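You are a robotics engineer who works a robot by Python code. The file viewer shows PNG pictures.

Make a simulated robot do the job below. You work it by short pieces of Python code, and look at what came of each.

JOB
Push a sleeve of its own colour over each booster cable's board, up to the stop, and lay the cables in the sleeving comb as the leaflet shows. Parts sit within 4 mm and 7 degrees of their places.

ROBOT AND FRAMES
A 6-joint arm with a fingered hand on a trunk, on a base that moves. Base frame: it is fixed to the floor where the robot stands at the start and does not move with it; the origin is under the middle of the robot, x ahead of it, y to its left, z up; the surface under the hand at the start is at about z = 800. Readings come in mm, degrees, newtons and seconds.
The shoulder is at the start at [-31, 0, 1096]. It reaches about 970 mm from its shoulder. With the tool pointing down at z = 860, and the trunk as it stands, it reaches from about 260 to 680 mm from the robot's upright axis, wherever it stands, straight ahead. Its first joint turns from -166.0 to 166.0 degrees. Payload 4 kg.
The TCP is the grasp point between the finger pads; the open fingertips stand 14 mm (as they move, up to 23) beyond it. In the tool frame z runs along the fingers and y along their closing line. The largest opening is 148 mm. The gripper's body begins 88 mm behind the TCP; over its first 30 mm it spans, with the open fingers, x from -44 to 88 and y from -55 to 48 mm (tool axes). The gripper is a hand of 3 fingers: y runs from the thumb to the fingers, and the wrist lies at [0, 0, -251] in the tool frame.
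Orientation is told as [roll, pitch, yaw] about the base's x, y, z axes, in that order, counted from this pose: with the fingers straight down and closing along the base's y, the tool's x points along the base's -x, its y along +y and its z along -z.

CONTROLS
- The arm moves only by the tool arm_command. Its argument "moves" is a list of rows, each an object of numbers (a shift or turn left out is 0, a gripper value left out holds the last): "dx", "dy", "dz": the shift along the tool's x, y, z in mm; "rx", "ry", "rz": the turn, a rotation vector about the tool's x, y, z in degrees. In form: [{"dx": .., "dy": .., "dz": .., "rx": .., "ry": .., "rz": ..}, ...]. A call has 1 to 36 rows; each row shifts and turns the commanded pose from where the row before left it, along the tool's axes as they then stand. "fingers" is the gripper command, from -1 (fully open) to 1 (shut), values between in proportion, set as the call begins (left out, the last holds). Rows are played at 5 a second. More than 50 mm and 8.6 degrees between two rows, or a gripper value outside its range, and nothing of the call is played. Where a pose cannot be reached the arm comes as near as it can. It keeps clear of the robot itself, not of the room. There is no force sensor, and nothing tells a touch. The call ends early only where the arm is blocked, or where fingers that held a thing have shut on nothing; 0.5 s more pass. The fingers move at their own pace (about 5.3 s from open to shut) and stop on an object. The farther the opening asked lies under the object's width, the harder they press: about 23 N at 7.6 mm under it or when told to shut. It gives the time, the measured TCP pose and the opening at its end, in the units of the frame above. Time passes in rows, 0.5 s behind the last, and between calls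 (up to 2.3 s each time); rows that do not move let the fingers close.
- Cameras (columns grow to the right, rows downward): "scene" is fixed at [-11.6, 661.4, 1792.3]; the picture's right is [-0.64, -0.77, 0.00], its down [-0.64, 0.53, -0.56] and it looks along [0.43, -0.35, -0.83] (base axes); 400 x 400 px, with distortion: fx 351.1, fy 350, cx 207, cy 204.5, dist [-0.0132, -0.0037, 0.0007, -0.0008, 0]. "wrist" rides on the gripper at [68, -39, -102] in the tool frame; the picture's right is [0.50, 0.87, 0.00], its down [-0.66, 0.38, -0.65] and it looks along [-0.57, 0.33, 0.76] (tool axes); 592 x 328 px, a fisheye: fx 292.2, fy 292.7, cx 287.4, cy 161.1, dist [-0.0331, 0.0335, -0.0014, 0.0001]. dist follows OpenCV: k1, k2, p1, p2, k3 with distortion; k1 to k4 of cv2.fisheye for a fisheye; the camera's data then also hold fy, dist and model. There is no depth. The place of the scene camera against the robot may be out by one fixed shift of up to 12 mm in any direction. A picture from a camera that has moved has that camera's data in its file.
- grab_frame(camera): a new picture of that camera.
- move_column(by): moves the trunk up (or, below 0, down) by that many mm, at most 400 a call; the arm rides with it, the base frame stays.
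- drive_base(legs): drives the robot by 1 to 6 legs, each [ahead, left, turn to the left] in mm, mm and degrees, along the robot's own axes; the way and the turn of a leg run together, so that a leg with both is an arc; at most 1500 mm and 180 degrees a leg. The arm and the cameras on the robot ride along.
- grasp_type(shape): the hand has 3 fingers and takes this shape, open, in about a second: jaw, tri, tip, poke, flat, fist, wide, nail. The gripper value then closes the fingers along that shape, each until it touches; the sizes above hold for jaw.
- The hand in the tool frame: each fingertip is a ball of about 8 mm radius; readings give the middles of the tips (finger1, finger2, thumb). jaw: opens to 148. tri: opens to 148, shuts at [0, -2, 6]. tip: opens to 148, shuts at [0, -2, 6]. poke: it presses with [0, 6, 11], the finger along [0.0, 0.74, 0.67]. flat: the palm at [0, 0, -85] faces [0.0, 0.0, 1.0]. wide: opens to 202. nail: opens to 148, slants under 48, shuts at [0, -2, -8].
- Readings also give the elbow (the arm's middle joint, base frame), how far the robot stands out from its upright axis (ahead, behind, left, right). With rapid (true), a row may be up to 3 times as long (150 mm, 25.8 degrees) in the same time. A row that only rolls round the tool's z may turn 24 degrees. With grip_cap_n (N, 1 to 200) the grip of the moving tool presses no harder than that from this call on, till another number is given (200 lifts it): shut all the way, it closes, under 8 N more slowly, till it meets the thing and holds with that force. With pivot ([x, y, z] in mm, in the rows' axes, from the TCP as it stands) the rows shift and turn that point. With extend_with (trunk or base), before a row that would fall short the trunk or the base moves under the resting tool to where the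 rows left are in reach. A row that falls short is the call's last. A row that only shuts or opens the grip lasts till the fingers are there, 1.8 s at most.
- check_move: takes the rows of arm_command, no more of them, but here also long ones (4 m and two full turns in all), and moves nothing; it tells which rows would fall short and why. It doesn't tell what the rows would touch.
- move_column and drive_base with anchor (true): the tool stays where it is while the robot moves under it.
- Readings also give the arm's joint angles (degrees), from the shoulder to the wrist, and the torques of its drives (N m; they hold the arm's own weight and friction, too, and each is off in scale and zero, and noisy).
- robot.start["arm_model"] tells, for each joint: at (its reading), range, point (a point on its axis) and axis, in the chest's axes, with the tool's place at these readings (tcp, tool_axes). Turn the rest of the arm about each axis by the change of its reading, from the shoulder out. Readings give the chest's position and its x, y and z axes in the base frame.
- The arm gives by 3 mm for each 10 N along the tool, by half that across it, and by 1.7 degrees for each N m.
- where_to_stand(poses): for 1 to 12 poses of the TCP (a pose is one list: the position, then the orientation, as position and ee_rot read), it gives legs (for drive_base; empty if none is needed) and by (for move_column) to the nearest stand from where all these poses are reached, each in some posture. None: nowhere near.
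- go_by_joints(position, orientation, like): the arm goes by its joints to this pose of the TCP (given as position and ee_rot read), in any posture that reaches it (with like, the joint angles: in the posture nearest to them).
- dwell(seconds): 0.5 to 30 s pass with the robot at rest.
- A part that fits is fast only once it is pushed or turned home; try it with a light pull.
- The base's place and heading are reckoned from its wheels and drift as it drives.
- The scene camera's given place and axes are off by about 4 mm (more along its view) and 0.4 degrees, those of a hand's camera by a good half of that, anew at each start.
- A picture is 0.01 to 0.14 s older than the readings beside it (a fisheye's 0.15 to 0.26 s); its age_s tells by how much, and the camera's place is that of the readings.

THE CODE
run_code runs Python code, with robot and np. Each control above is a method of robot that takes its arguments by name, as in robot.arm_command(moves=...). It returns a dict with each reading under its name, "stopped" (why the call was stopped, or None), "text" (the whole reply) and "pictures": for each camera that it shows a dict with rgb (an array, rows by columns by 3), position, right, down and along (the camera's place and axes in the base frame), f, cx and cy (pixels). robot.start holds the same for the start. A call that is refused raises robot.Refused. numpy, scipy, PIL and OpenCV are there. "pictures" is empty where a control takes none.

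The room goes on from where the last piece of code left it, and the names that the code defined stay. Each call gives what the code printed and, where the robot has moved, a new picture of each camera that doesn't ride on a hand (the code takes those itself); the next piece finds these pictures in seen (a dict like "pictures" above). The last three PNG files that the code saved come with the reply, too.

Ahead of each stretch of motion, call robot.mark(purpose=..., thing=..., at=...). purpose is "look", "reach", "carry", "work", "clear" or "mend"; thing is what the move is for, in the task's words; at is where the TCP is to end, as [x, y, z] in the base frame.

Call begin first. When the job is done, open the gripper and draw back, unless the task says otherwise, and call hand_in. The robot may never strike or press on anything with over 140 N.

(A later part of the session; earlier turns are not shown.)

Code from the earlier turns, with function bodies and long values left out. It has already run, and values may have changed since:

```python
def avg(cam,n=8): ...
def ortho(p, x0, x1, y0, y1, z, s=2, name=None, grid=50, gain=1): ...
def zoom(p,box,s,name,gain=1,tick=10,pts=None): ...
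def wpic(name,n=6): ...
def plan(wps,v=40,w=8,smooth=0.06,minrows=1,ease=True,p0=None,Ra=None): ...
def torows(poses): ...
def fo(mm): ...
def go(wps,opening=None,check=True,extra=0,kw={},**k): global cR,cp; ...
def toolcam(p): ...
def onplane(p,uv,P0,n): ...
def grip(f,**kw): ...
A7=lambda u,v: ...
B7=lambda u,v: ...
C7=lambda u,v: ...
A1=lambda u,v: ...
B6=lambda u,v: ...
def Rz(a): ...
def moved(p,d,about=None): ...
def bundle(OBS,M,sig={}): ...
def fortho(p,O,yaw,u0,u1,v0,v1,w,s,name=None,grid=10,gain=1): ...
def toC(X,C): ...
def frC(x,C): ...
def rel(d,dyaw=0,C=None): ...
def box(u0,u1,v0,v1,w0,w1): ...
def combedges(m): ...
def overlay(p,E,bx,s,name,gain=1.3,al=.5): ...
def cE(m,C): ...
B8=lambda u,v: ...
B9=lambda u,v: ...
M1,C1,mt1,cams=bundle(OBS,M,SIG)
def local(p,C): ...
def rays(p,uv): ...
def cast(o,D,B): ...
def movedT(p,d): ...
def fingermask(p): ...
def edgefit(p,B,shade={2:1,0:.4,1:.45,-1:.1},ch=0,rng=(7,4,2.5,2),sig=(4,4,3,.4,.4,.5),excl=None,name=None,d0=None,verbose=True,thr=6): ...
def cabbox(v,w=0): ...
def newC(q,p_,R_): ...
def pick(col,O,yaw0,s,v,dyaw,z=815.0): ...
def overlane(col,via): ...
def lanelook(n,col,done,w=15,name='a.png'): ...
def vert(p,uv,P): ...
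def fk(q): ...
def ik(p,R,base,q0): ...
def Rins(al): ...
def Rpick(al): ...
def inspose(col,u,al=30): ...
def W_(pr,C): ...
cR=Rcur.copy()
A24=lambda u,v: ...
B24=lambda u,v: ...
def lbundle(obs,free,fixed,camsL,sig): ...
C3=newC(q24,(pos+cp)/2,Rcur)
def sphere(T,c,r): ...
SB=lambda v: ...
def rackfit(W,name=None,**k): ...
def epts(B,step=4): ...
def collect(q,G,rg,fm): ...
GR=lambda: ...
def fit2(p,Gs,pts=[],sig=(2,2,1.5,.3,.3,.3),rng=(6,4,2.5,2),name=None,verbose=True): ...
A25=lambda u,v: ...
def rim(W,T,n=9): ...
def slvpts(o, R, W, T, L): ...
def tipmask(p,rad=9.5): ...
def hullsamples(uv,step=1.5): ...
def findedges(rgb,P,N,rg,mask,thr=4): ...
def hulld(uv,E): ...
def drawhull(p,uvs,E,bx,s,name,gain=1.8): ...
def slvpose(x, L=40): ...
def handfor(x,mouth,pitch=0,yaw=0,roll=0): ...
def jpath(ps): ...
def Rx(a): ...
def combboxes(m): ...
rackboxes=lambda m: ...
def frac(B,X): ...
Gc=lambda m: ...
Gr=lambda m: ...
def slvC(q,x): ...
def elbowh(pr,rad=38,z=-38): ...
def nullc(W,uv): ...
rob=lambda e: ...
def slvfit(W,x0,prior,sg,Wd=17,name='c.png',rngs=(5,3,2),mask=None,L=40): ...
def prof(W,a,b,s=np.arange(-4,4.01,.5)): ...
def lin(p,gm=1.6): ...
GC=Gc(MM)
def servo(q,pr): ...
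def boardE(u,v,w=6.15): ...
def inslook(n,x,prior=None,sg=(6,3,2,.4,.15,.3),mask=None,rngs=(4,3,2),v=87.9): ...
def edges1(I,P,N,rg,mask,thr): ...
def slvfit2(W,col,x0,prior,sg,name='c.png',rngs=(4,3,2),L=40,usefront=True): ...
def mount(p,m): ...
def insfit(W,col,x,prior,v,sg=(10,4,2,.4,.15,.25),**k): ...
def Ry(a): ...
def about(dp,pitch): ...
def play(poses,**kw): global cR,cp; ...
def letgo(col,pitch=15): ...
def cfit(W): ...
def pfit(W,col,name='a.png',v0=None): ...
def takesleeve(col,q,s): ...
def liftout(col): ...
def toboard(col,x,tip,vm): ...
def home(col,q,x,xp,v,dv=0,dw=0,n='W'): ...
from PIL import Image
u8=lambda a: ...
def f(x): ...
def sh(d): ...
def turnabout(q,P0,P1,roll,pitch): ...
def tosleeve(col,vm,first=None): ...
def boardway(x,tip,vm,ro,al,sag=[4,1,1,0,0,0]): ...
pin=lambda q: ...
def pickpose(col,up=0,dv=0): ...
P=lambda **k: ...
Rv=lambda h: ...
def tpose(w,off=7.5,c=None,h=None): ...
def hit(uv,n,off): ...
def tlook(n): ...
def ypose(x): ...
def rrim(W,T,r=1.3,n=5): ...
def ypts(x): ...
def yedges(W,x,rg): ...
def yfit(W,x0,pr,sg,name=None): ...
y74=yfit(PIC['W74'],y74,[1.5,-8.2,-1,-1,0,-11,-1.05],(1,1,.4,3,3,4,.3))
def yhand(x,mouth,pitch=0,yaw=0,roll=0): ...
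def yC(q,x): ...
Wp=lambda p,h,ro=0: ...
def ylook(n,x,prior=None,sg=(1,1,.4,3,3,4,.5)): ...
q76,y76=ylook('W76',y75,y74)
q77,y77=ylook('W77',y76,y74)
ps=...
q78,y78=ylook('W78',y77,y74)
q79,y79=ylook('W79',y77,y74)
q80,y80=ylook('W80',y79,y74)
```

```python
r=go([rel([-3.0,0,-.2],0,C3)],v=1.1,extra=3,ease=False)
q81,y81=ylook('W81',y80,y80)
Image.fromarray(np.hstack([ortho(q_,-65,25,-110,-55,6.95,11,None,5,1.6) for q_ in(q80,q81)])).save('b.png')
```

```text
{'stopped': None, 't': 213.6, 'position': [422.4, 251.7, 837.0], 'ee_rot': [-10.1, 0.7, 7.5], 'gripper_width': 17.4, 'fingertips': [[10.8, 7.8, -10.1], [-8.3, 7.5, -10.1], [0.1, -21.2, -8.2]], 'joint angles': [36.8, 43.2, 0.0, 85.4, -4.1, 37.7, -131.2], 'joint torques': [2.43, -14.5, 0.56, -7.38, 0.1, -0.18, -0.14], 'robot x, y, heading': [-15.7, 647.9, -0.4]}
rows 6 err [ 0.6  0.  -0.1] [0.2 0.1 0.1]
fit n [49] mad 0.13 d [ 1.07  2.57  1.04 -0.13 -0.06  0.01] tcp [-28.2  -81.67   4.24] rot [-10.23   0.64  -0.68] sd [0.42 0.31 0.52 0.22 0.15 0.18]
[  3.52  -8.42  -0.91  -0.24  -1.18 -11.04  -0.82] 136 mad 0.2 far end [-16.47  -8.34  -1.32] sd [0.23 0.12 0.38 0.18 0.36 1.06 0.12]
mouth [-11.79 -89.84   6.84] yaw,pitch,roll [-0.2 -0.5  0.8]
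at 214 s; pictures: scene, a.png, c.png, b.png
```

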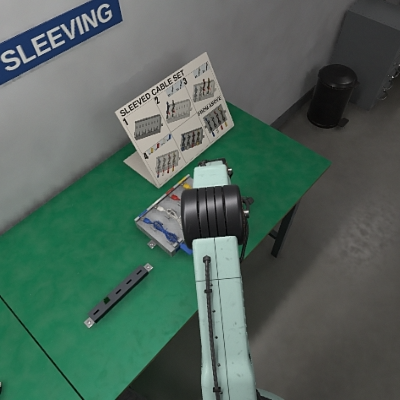

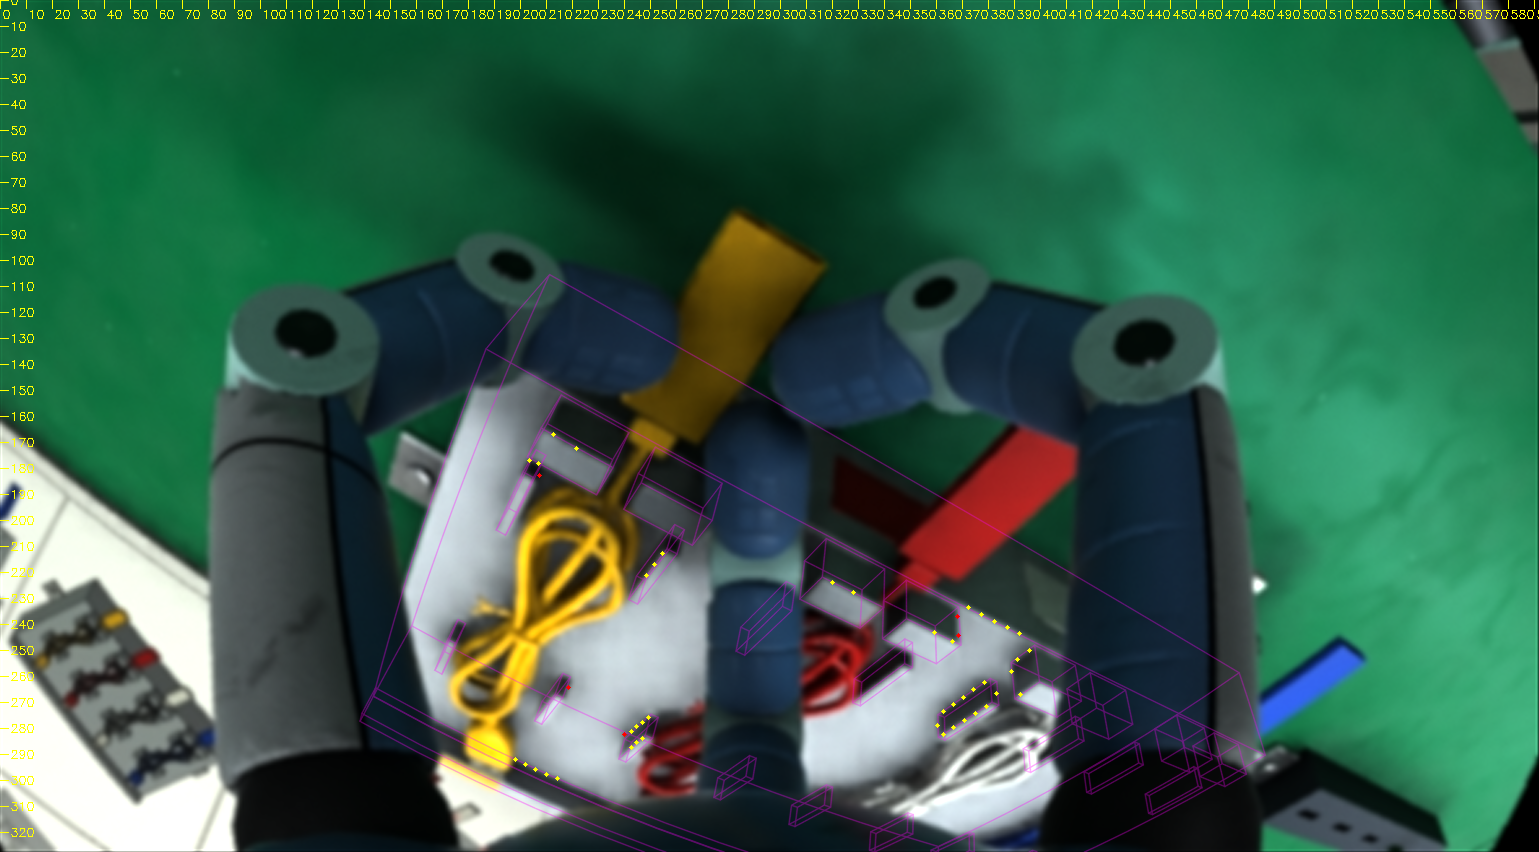

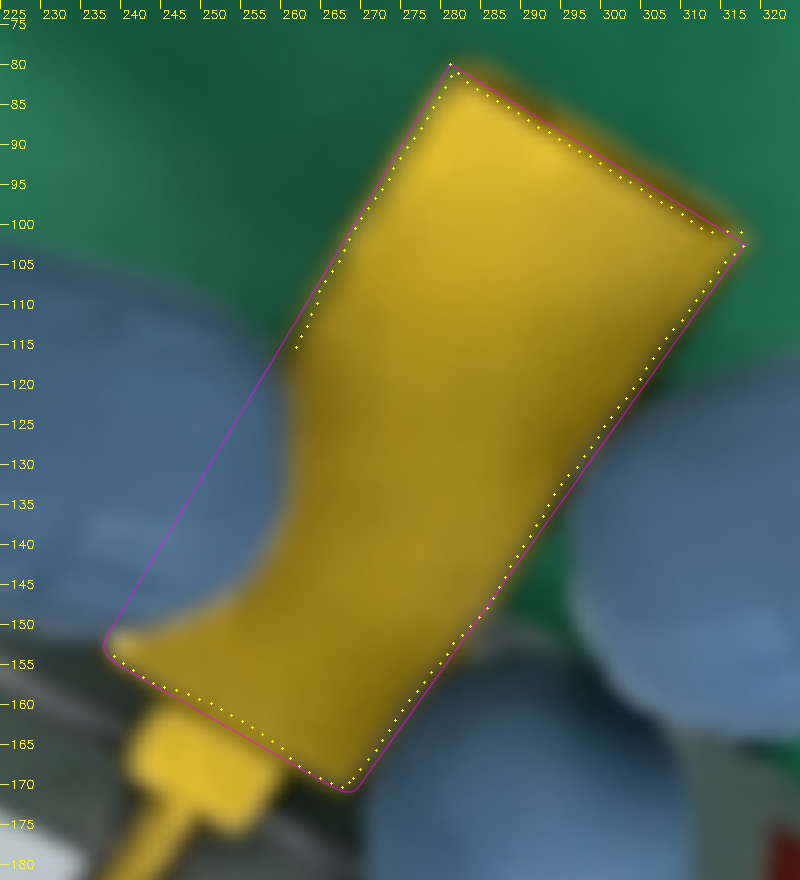

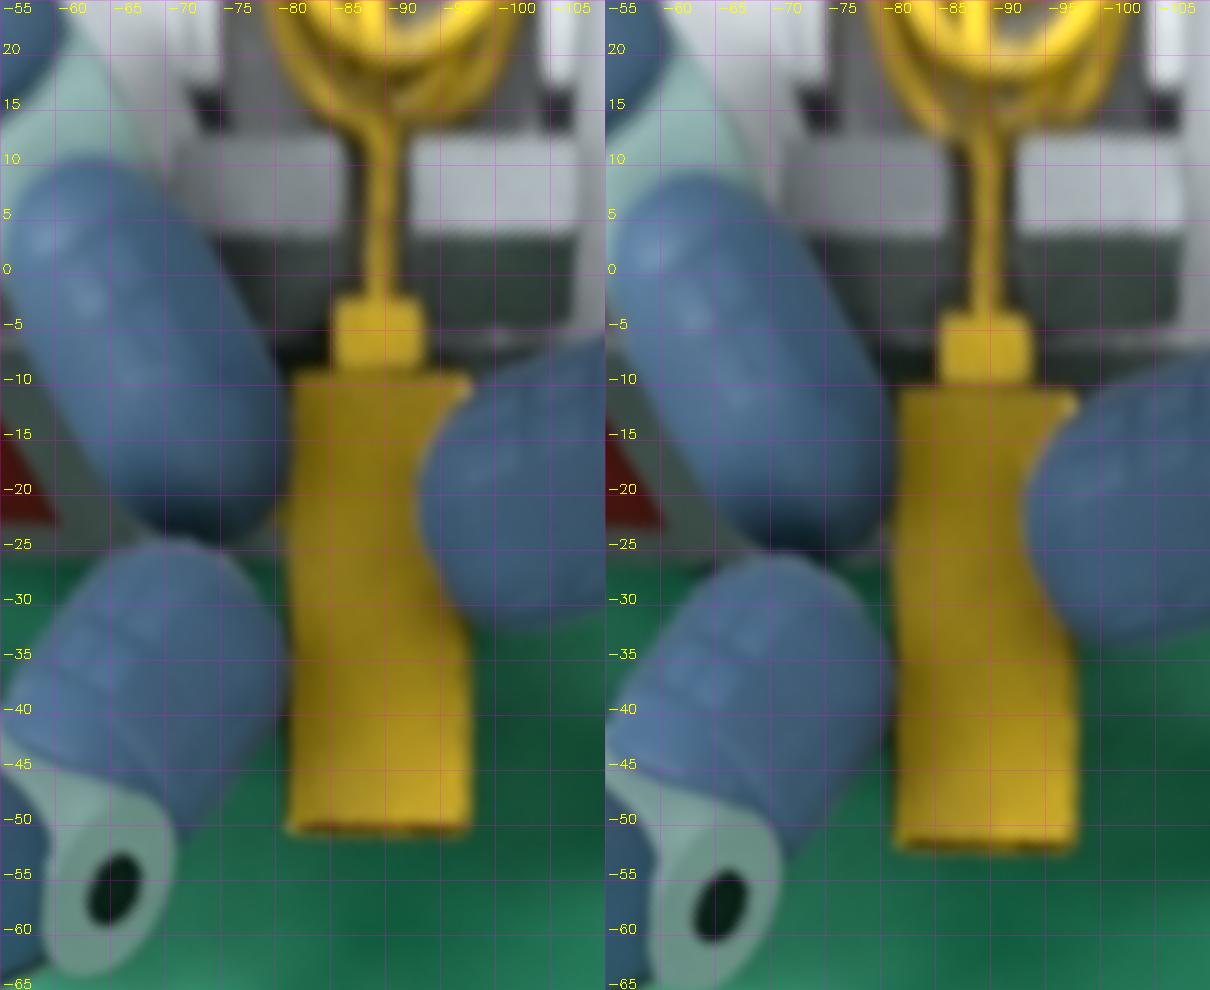

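```python
q=q81;P0=q['tcp']+q['R']@[0,-22,-8]
st=[([0,0,0],0),([0,-.2,-.2],0),([0,-.6,-.3],.7),([-.8,-1,-.3],2.5),([-4,-1.2,-.2],5),([-10,-1.2,0],7.5),([-18,-1.2,1],9),([-27,-1.2,4],10),([-35,-1,10],10)]
ps=[servo(q,turnabout(q,P0,P0+d,ro,0)) for d,ro in st]
robot.mark(purpose='clear',thing='yellow sleeve',at=[float(a) for a in frC([-85,-45,85],C3)])
r=play(ps,fingers=fo(33))
if r is not None and not r['stopped']:
    r=go([rel([-10,3,25],0,C3),(frC([-85,-45,85],C3),cR)],v=12,opening=80,extra=3)
W=wpic('W82',12);q82=fit2(movedT(lin(local(mount(W,mt1),C3)),np.array([1.5,2,1.5,0,0,.3])),[GC],sig=(2,2,2,.3,.3,.3),rng=(4,2.5,1.5));q82['rgb']=W['rgb']
zoom(W,(100,60,480,328),4,'a.png',1.3,tick=20)
ortho(q82,-60,170,-130,130,7.5,5,'b.png',10,1.3)
S=avg('scene',16);zoom(S,(70,130,260,340),5.5,'c.png',tick=20);
```

```text
{'stopped': None, 't': 216.7, 'position': [388.3, 246.9, 850.9], 'ee_rot': [-0.4, 0.8, 7.9], 'gripper_width': 33.4, 'fingertips': [[21.1, 12.4, -8.2], [-21.3, 12.9, -8.5], [0.8, -24.6, -7.9]], 'joint angles': [42.3, 43.0, 0.0, 83.3, 7.0, 47.4, -145.2], 'joint torques': [2.55, -14.74, 0.49, -7.58, 0.14, 0.01, -0.07], 'robot x, y, heading': [-15.7, 647.9, -0.4]}
{'stopped': None, 't': 219.1, 'position': [362.3, 282.0, 918.5], 'ee_rot': [-0.4, 0.8, 7.9], 'gripper_width': 80.1, 'fingertips': [[40.8, 24.1, 5.9], [-41.4, 24.0, 5.8], [-0.2, -47.7, 5.8]], 'joint angles': [42.2, 31.3, 0.0, 92.8, 6.6, 49.6, -144.7], 'joint torques': [2.62, -12.7, 0.36, -8.05, 0.15, -0.06, -0.12], 'robot x, y, heading': [-15.7, 647.9, -0.4]}
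rows 12 err [ 0.8 -0.4 -1.3] [-0.1 -0.   0.4]
fit n [181] mad 0.24 d [-0.44 -0.83  1.74 -0.05 -0.07  0.11] tcp [-83.25 -44.33  86.95] rot [-0.45  0.73 -0.08] sd [0.39 0.4  0.7  0.13 0.12 0.12]
at 219 s; pictures: scene, a.png, b.png, c.png
```

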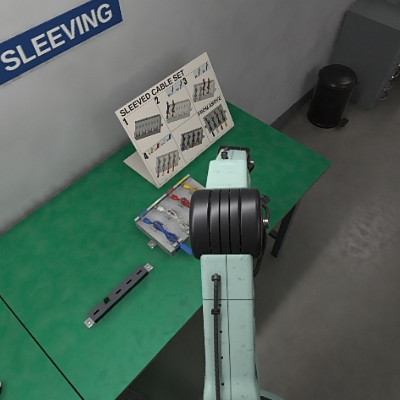

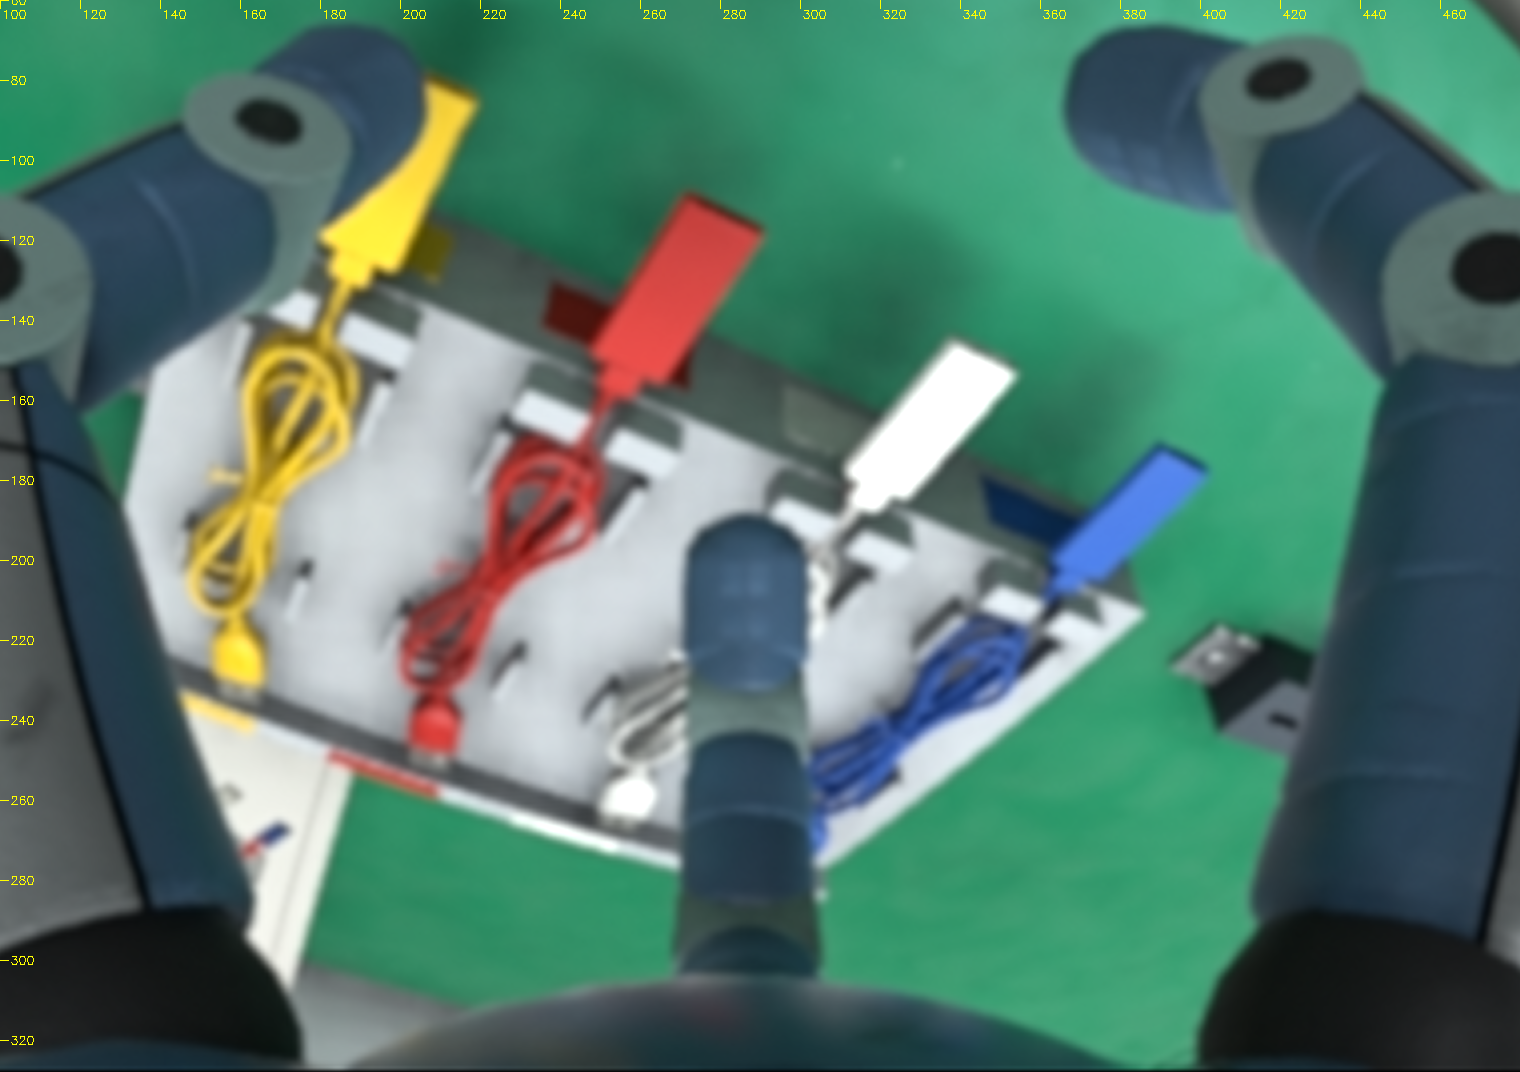

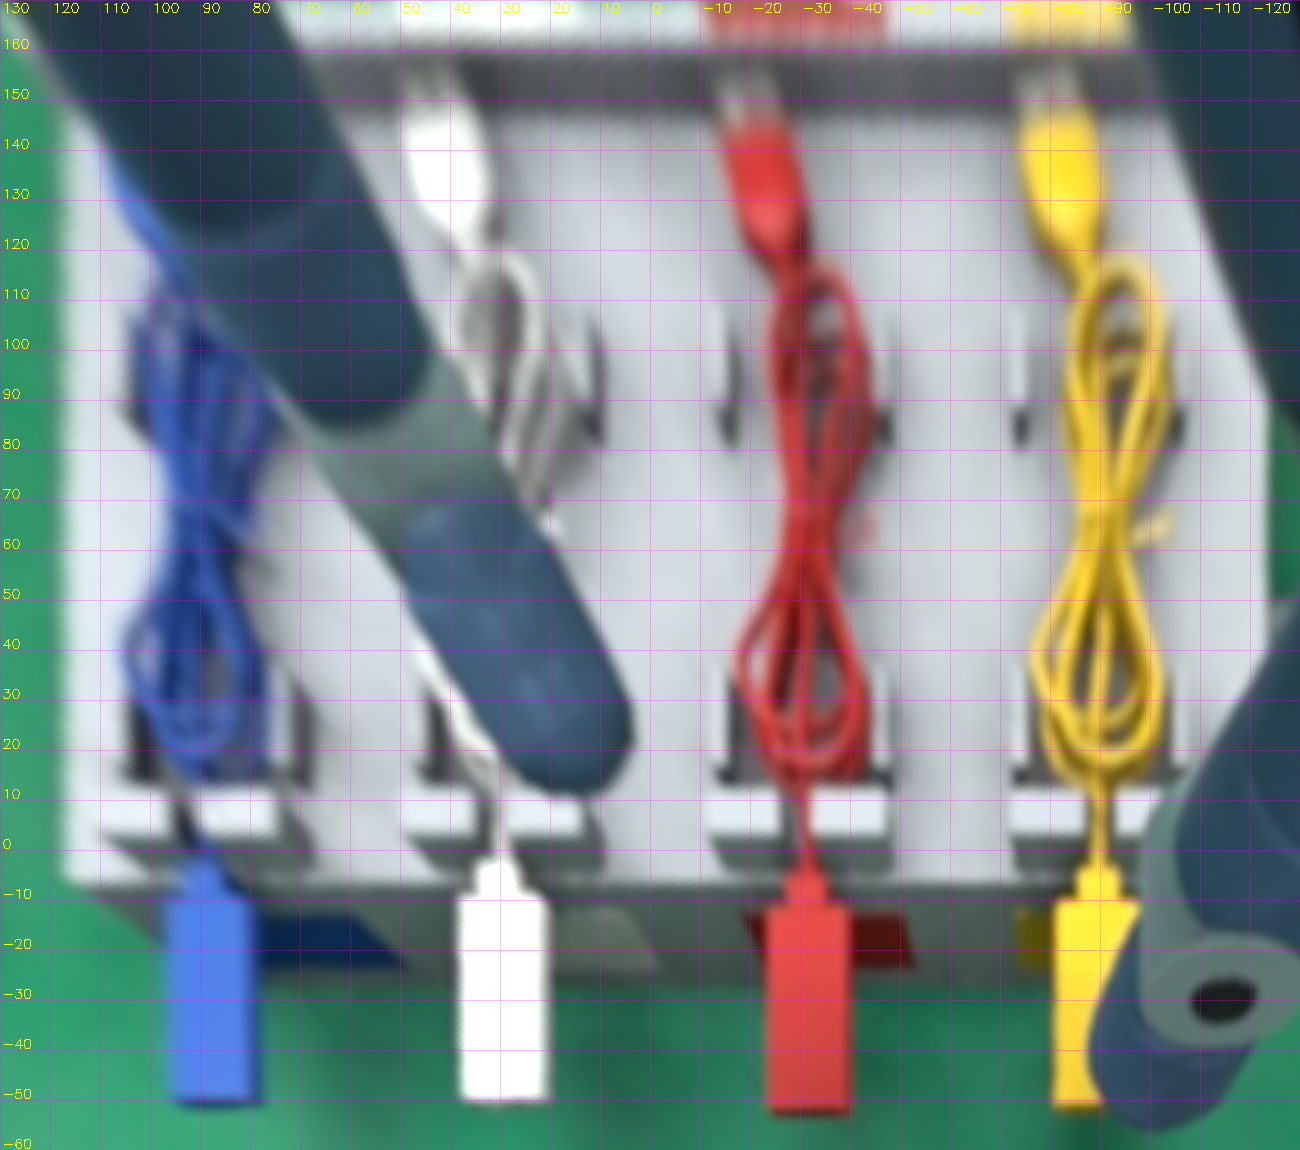

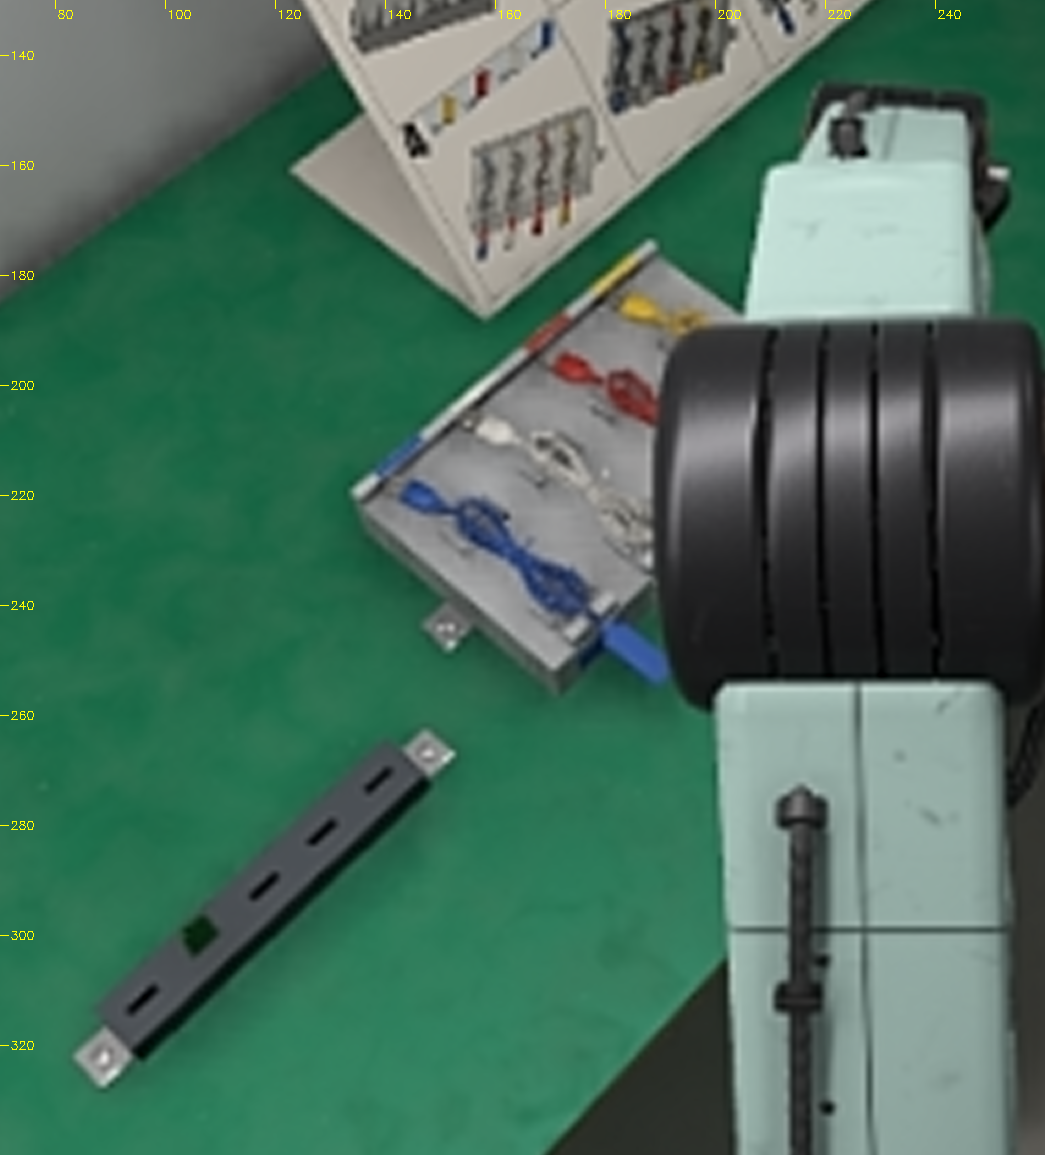

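Request:
hand_in()

```text
Handed in.
```

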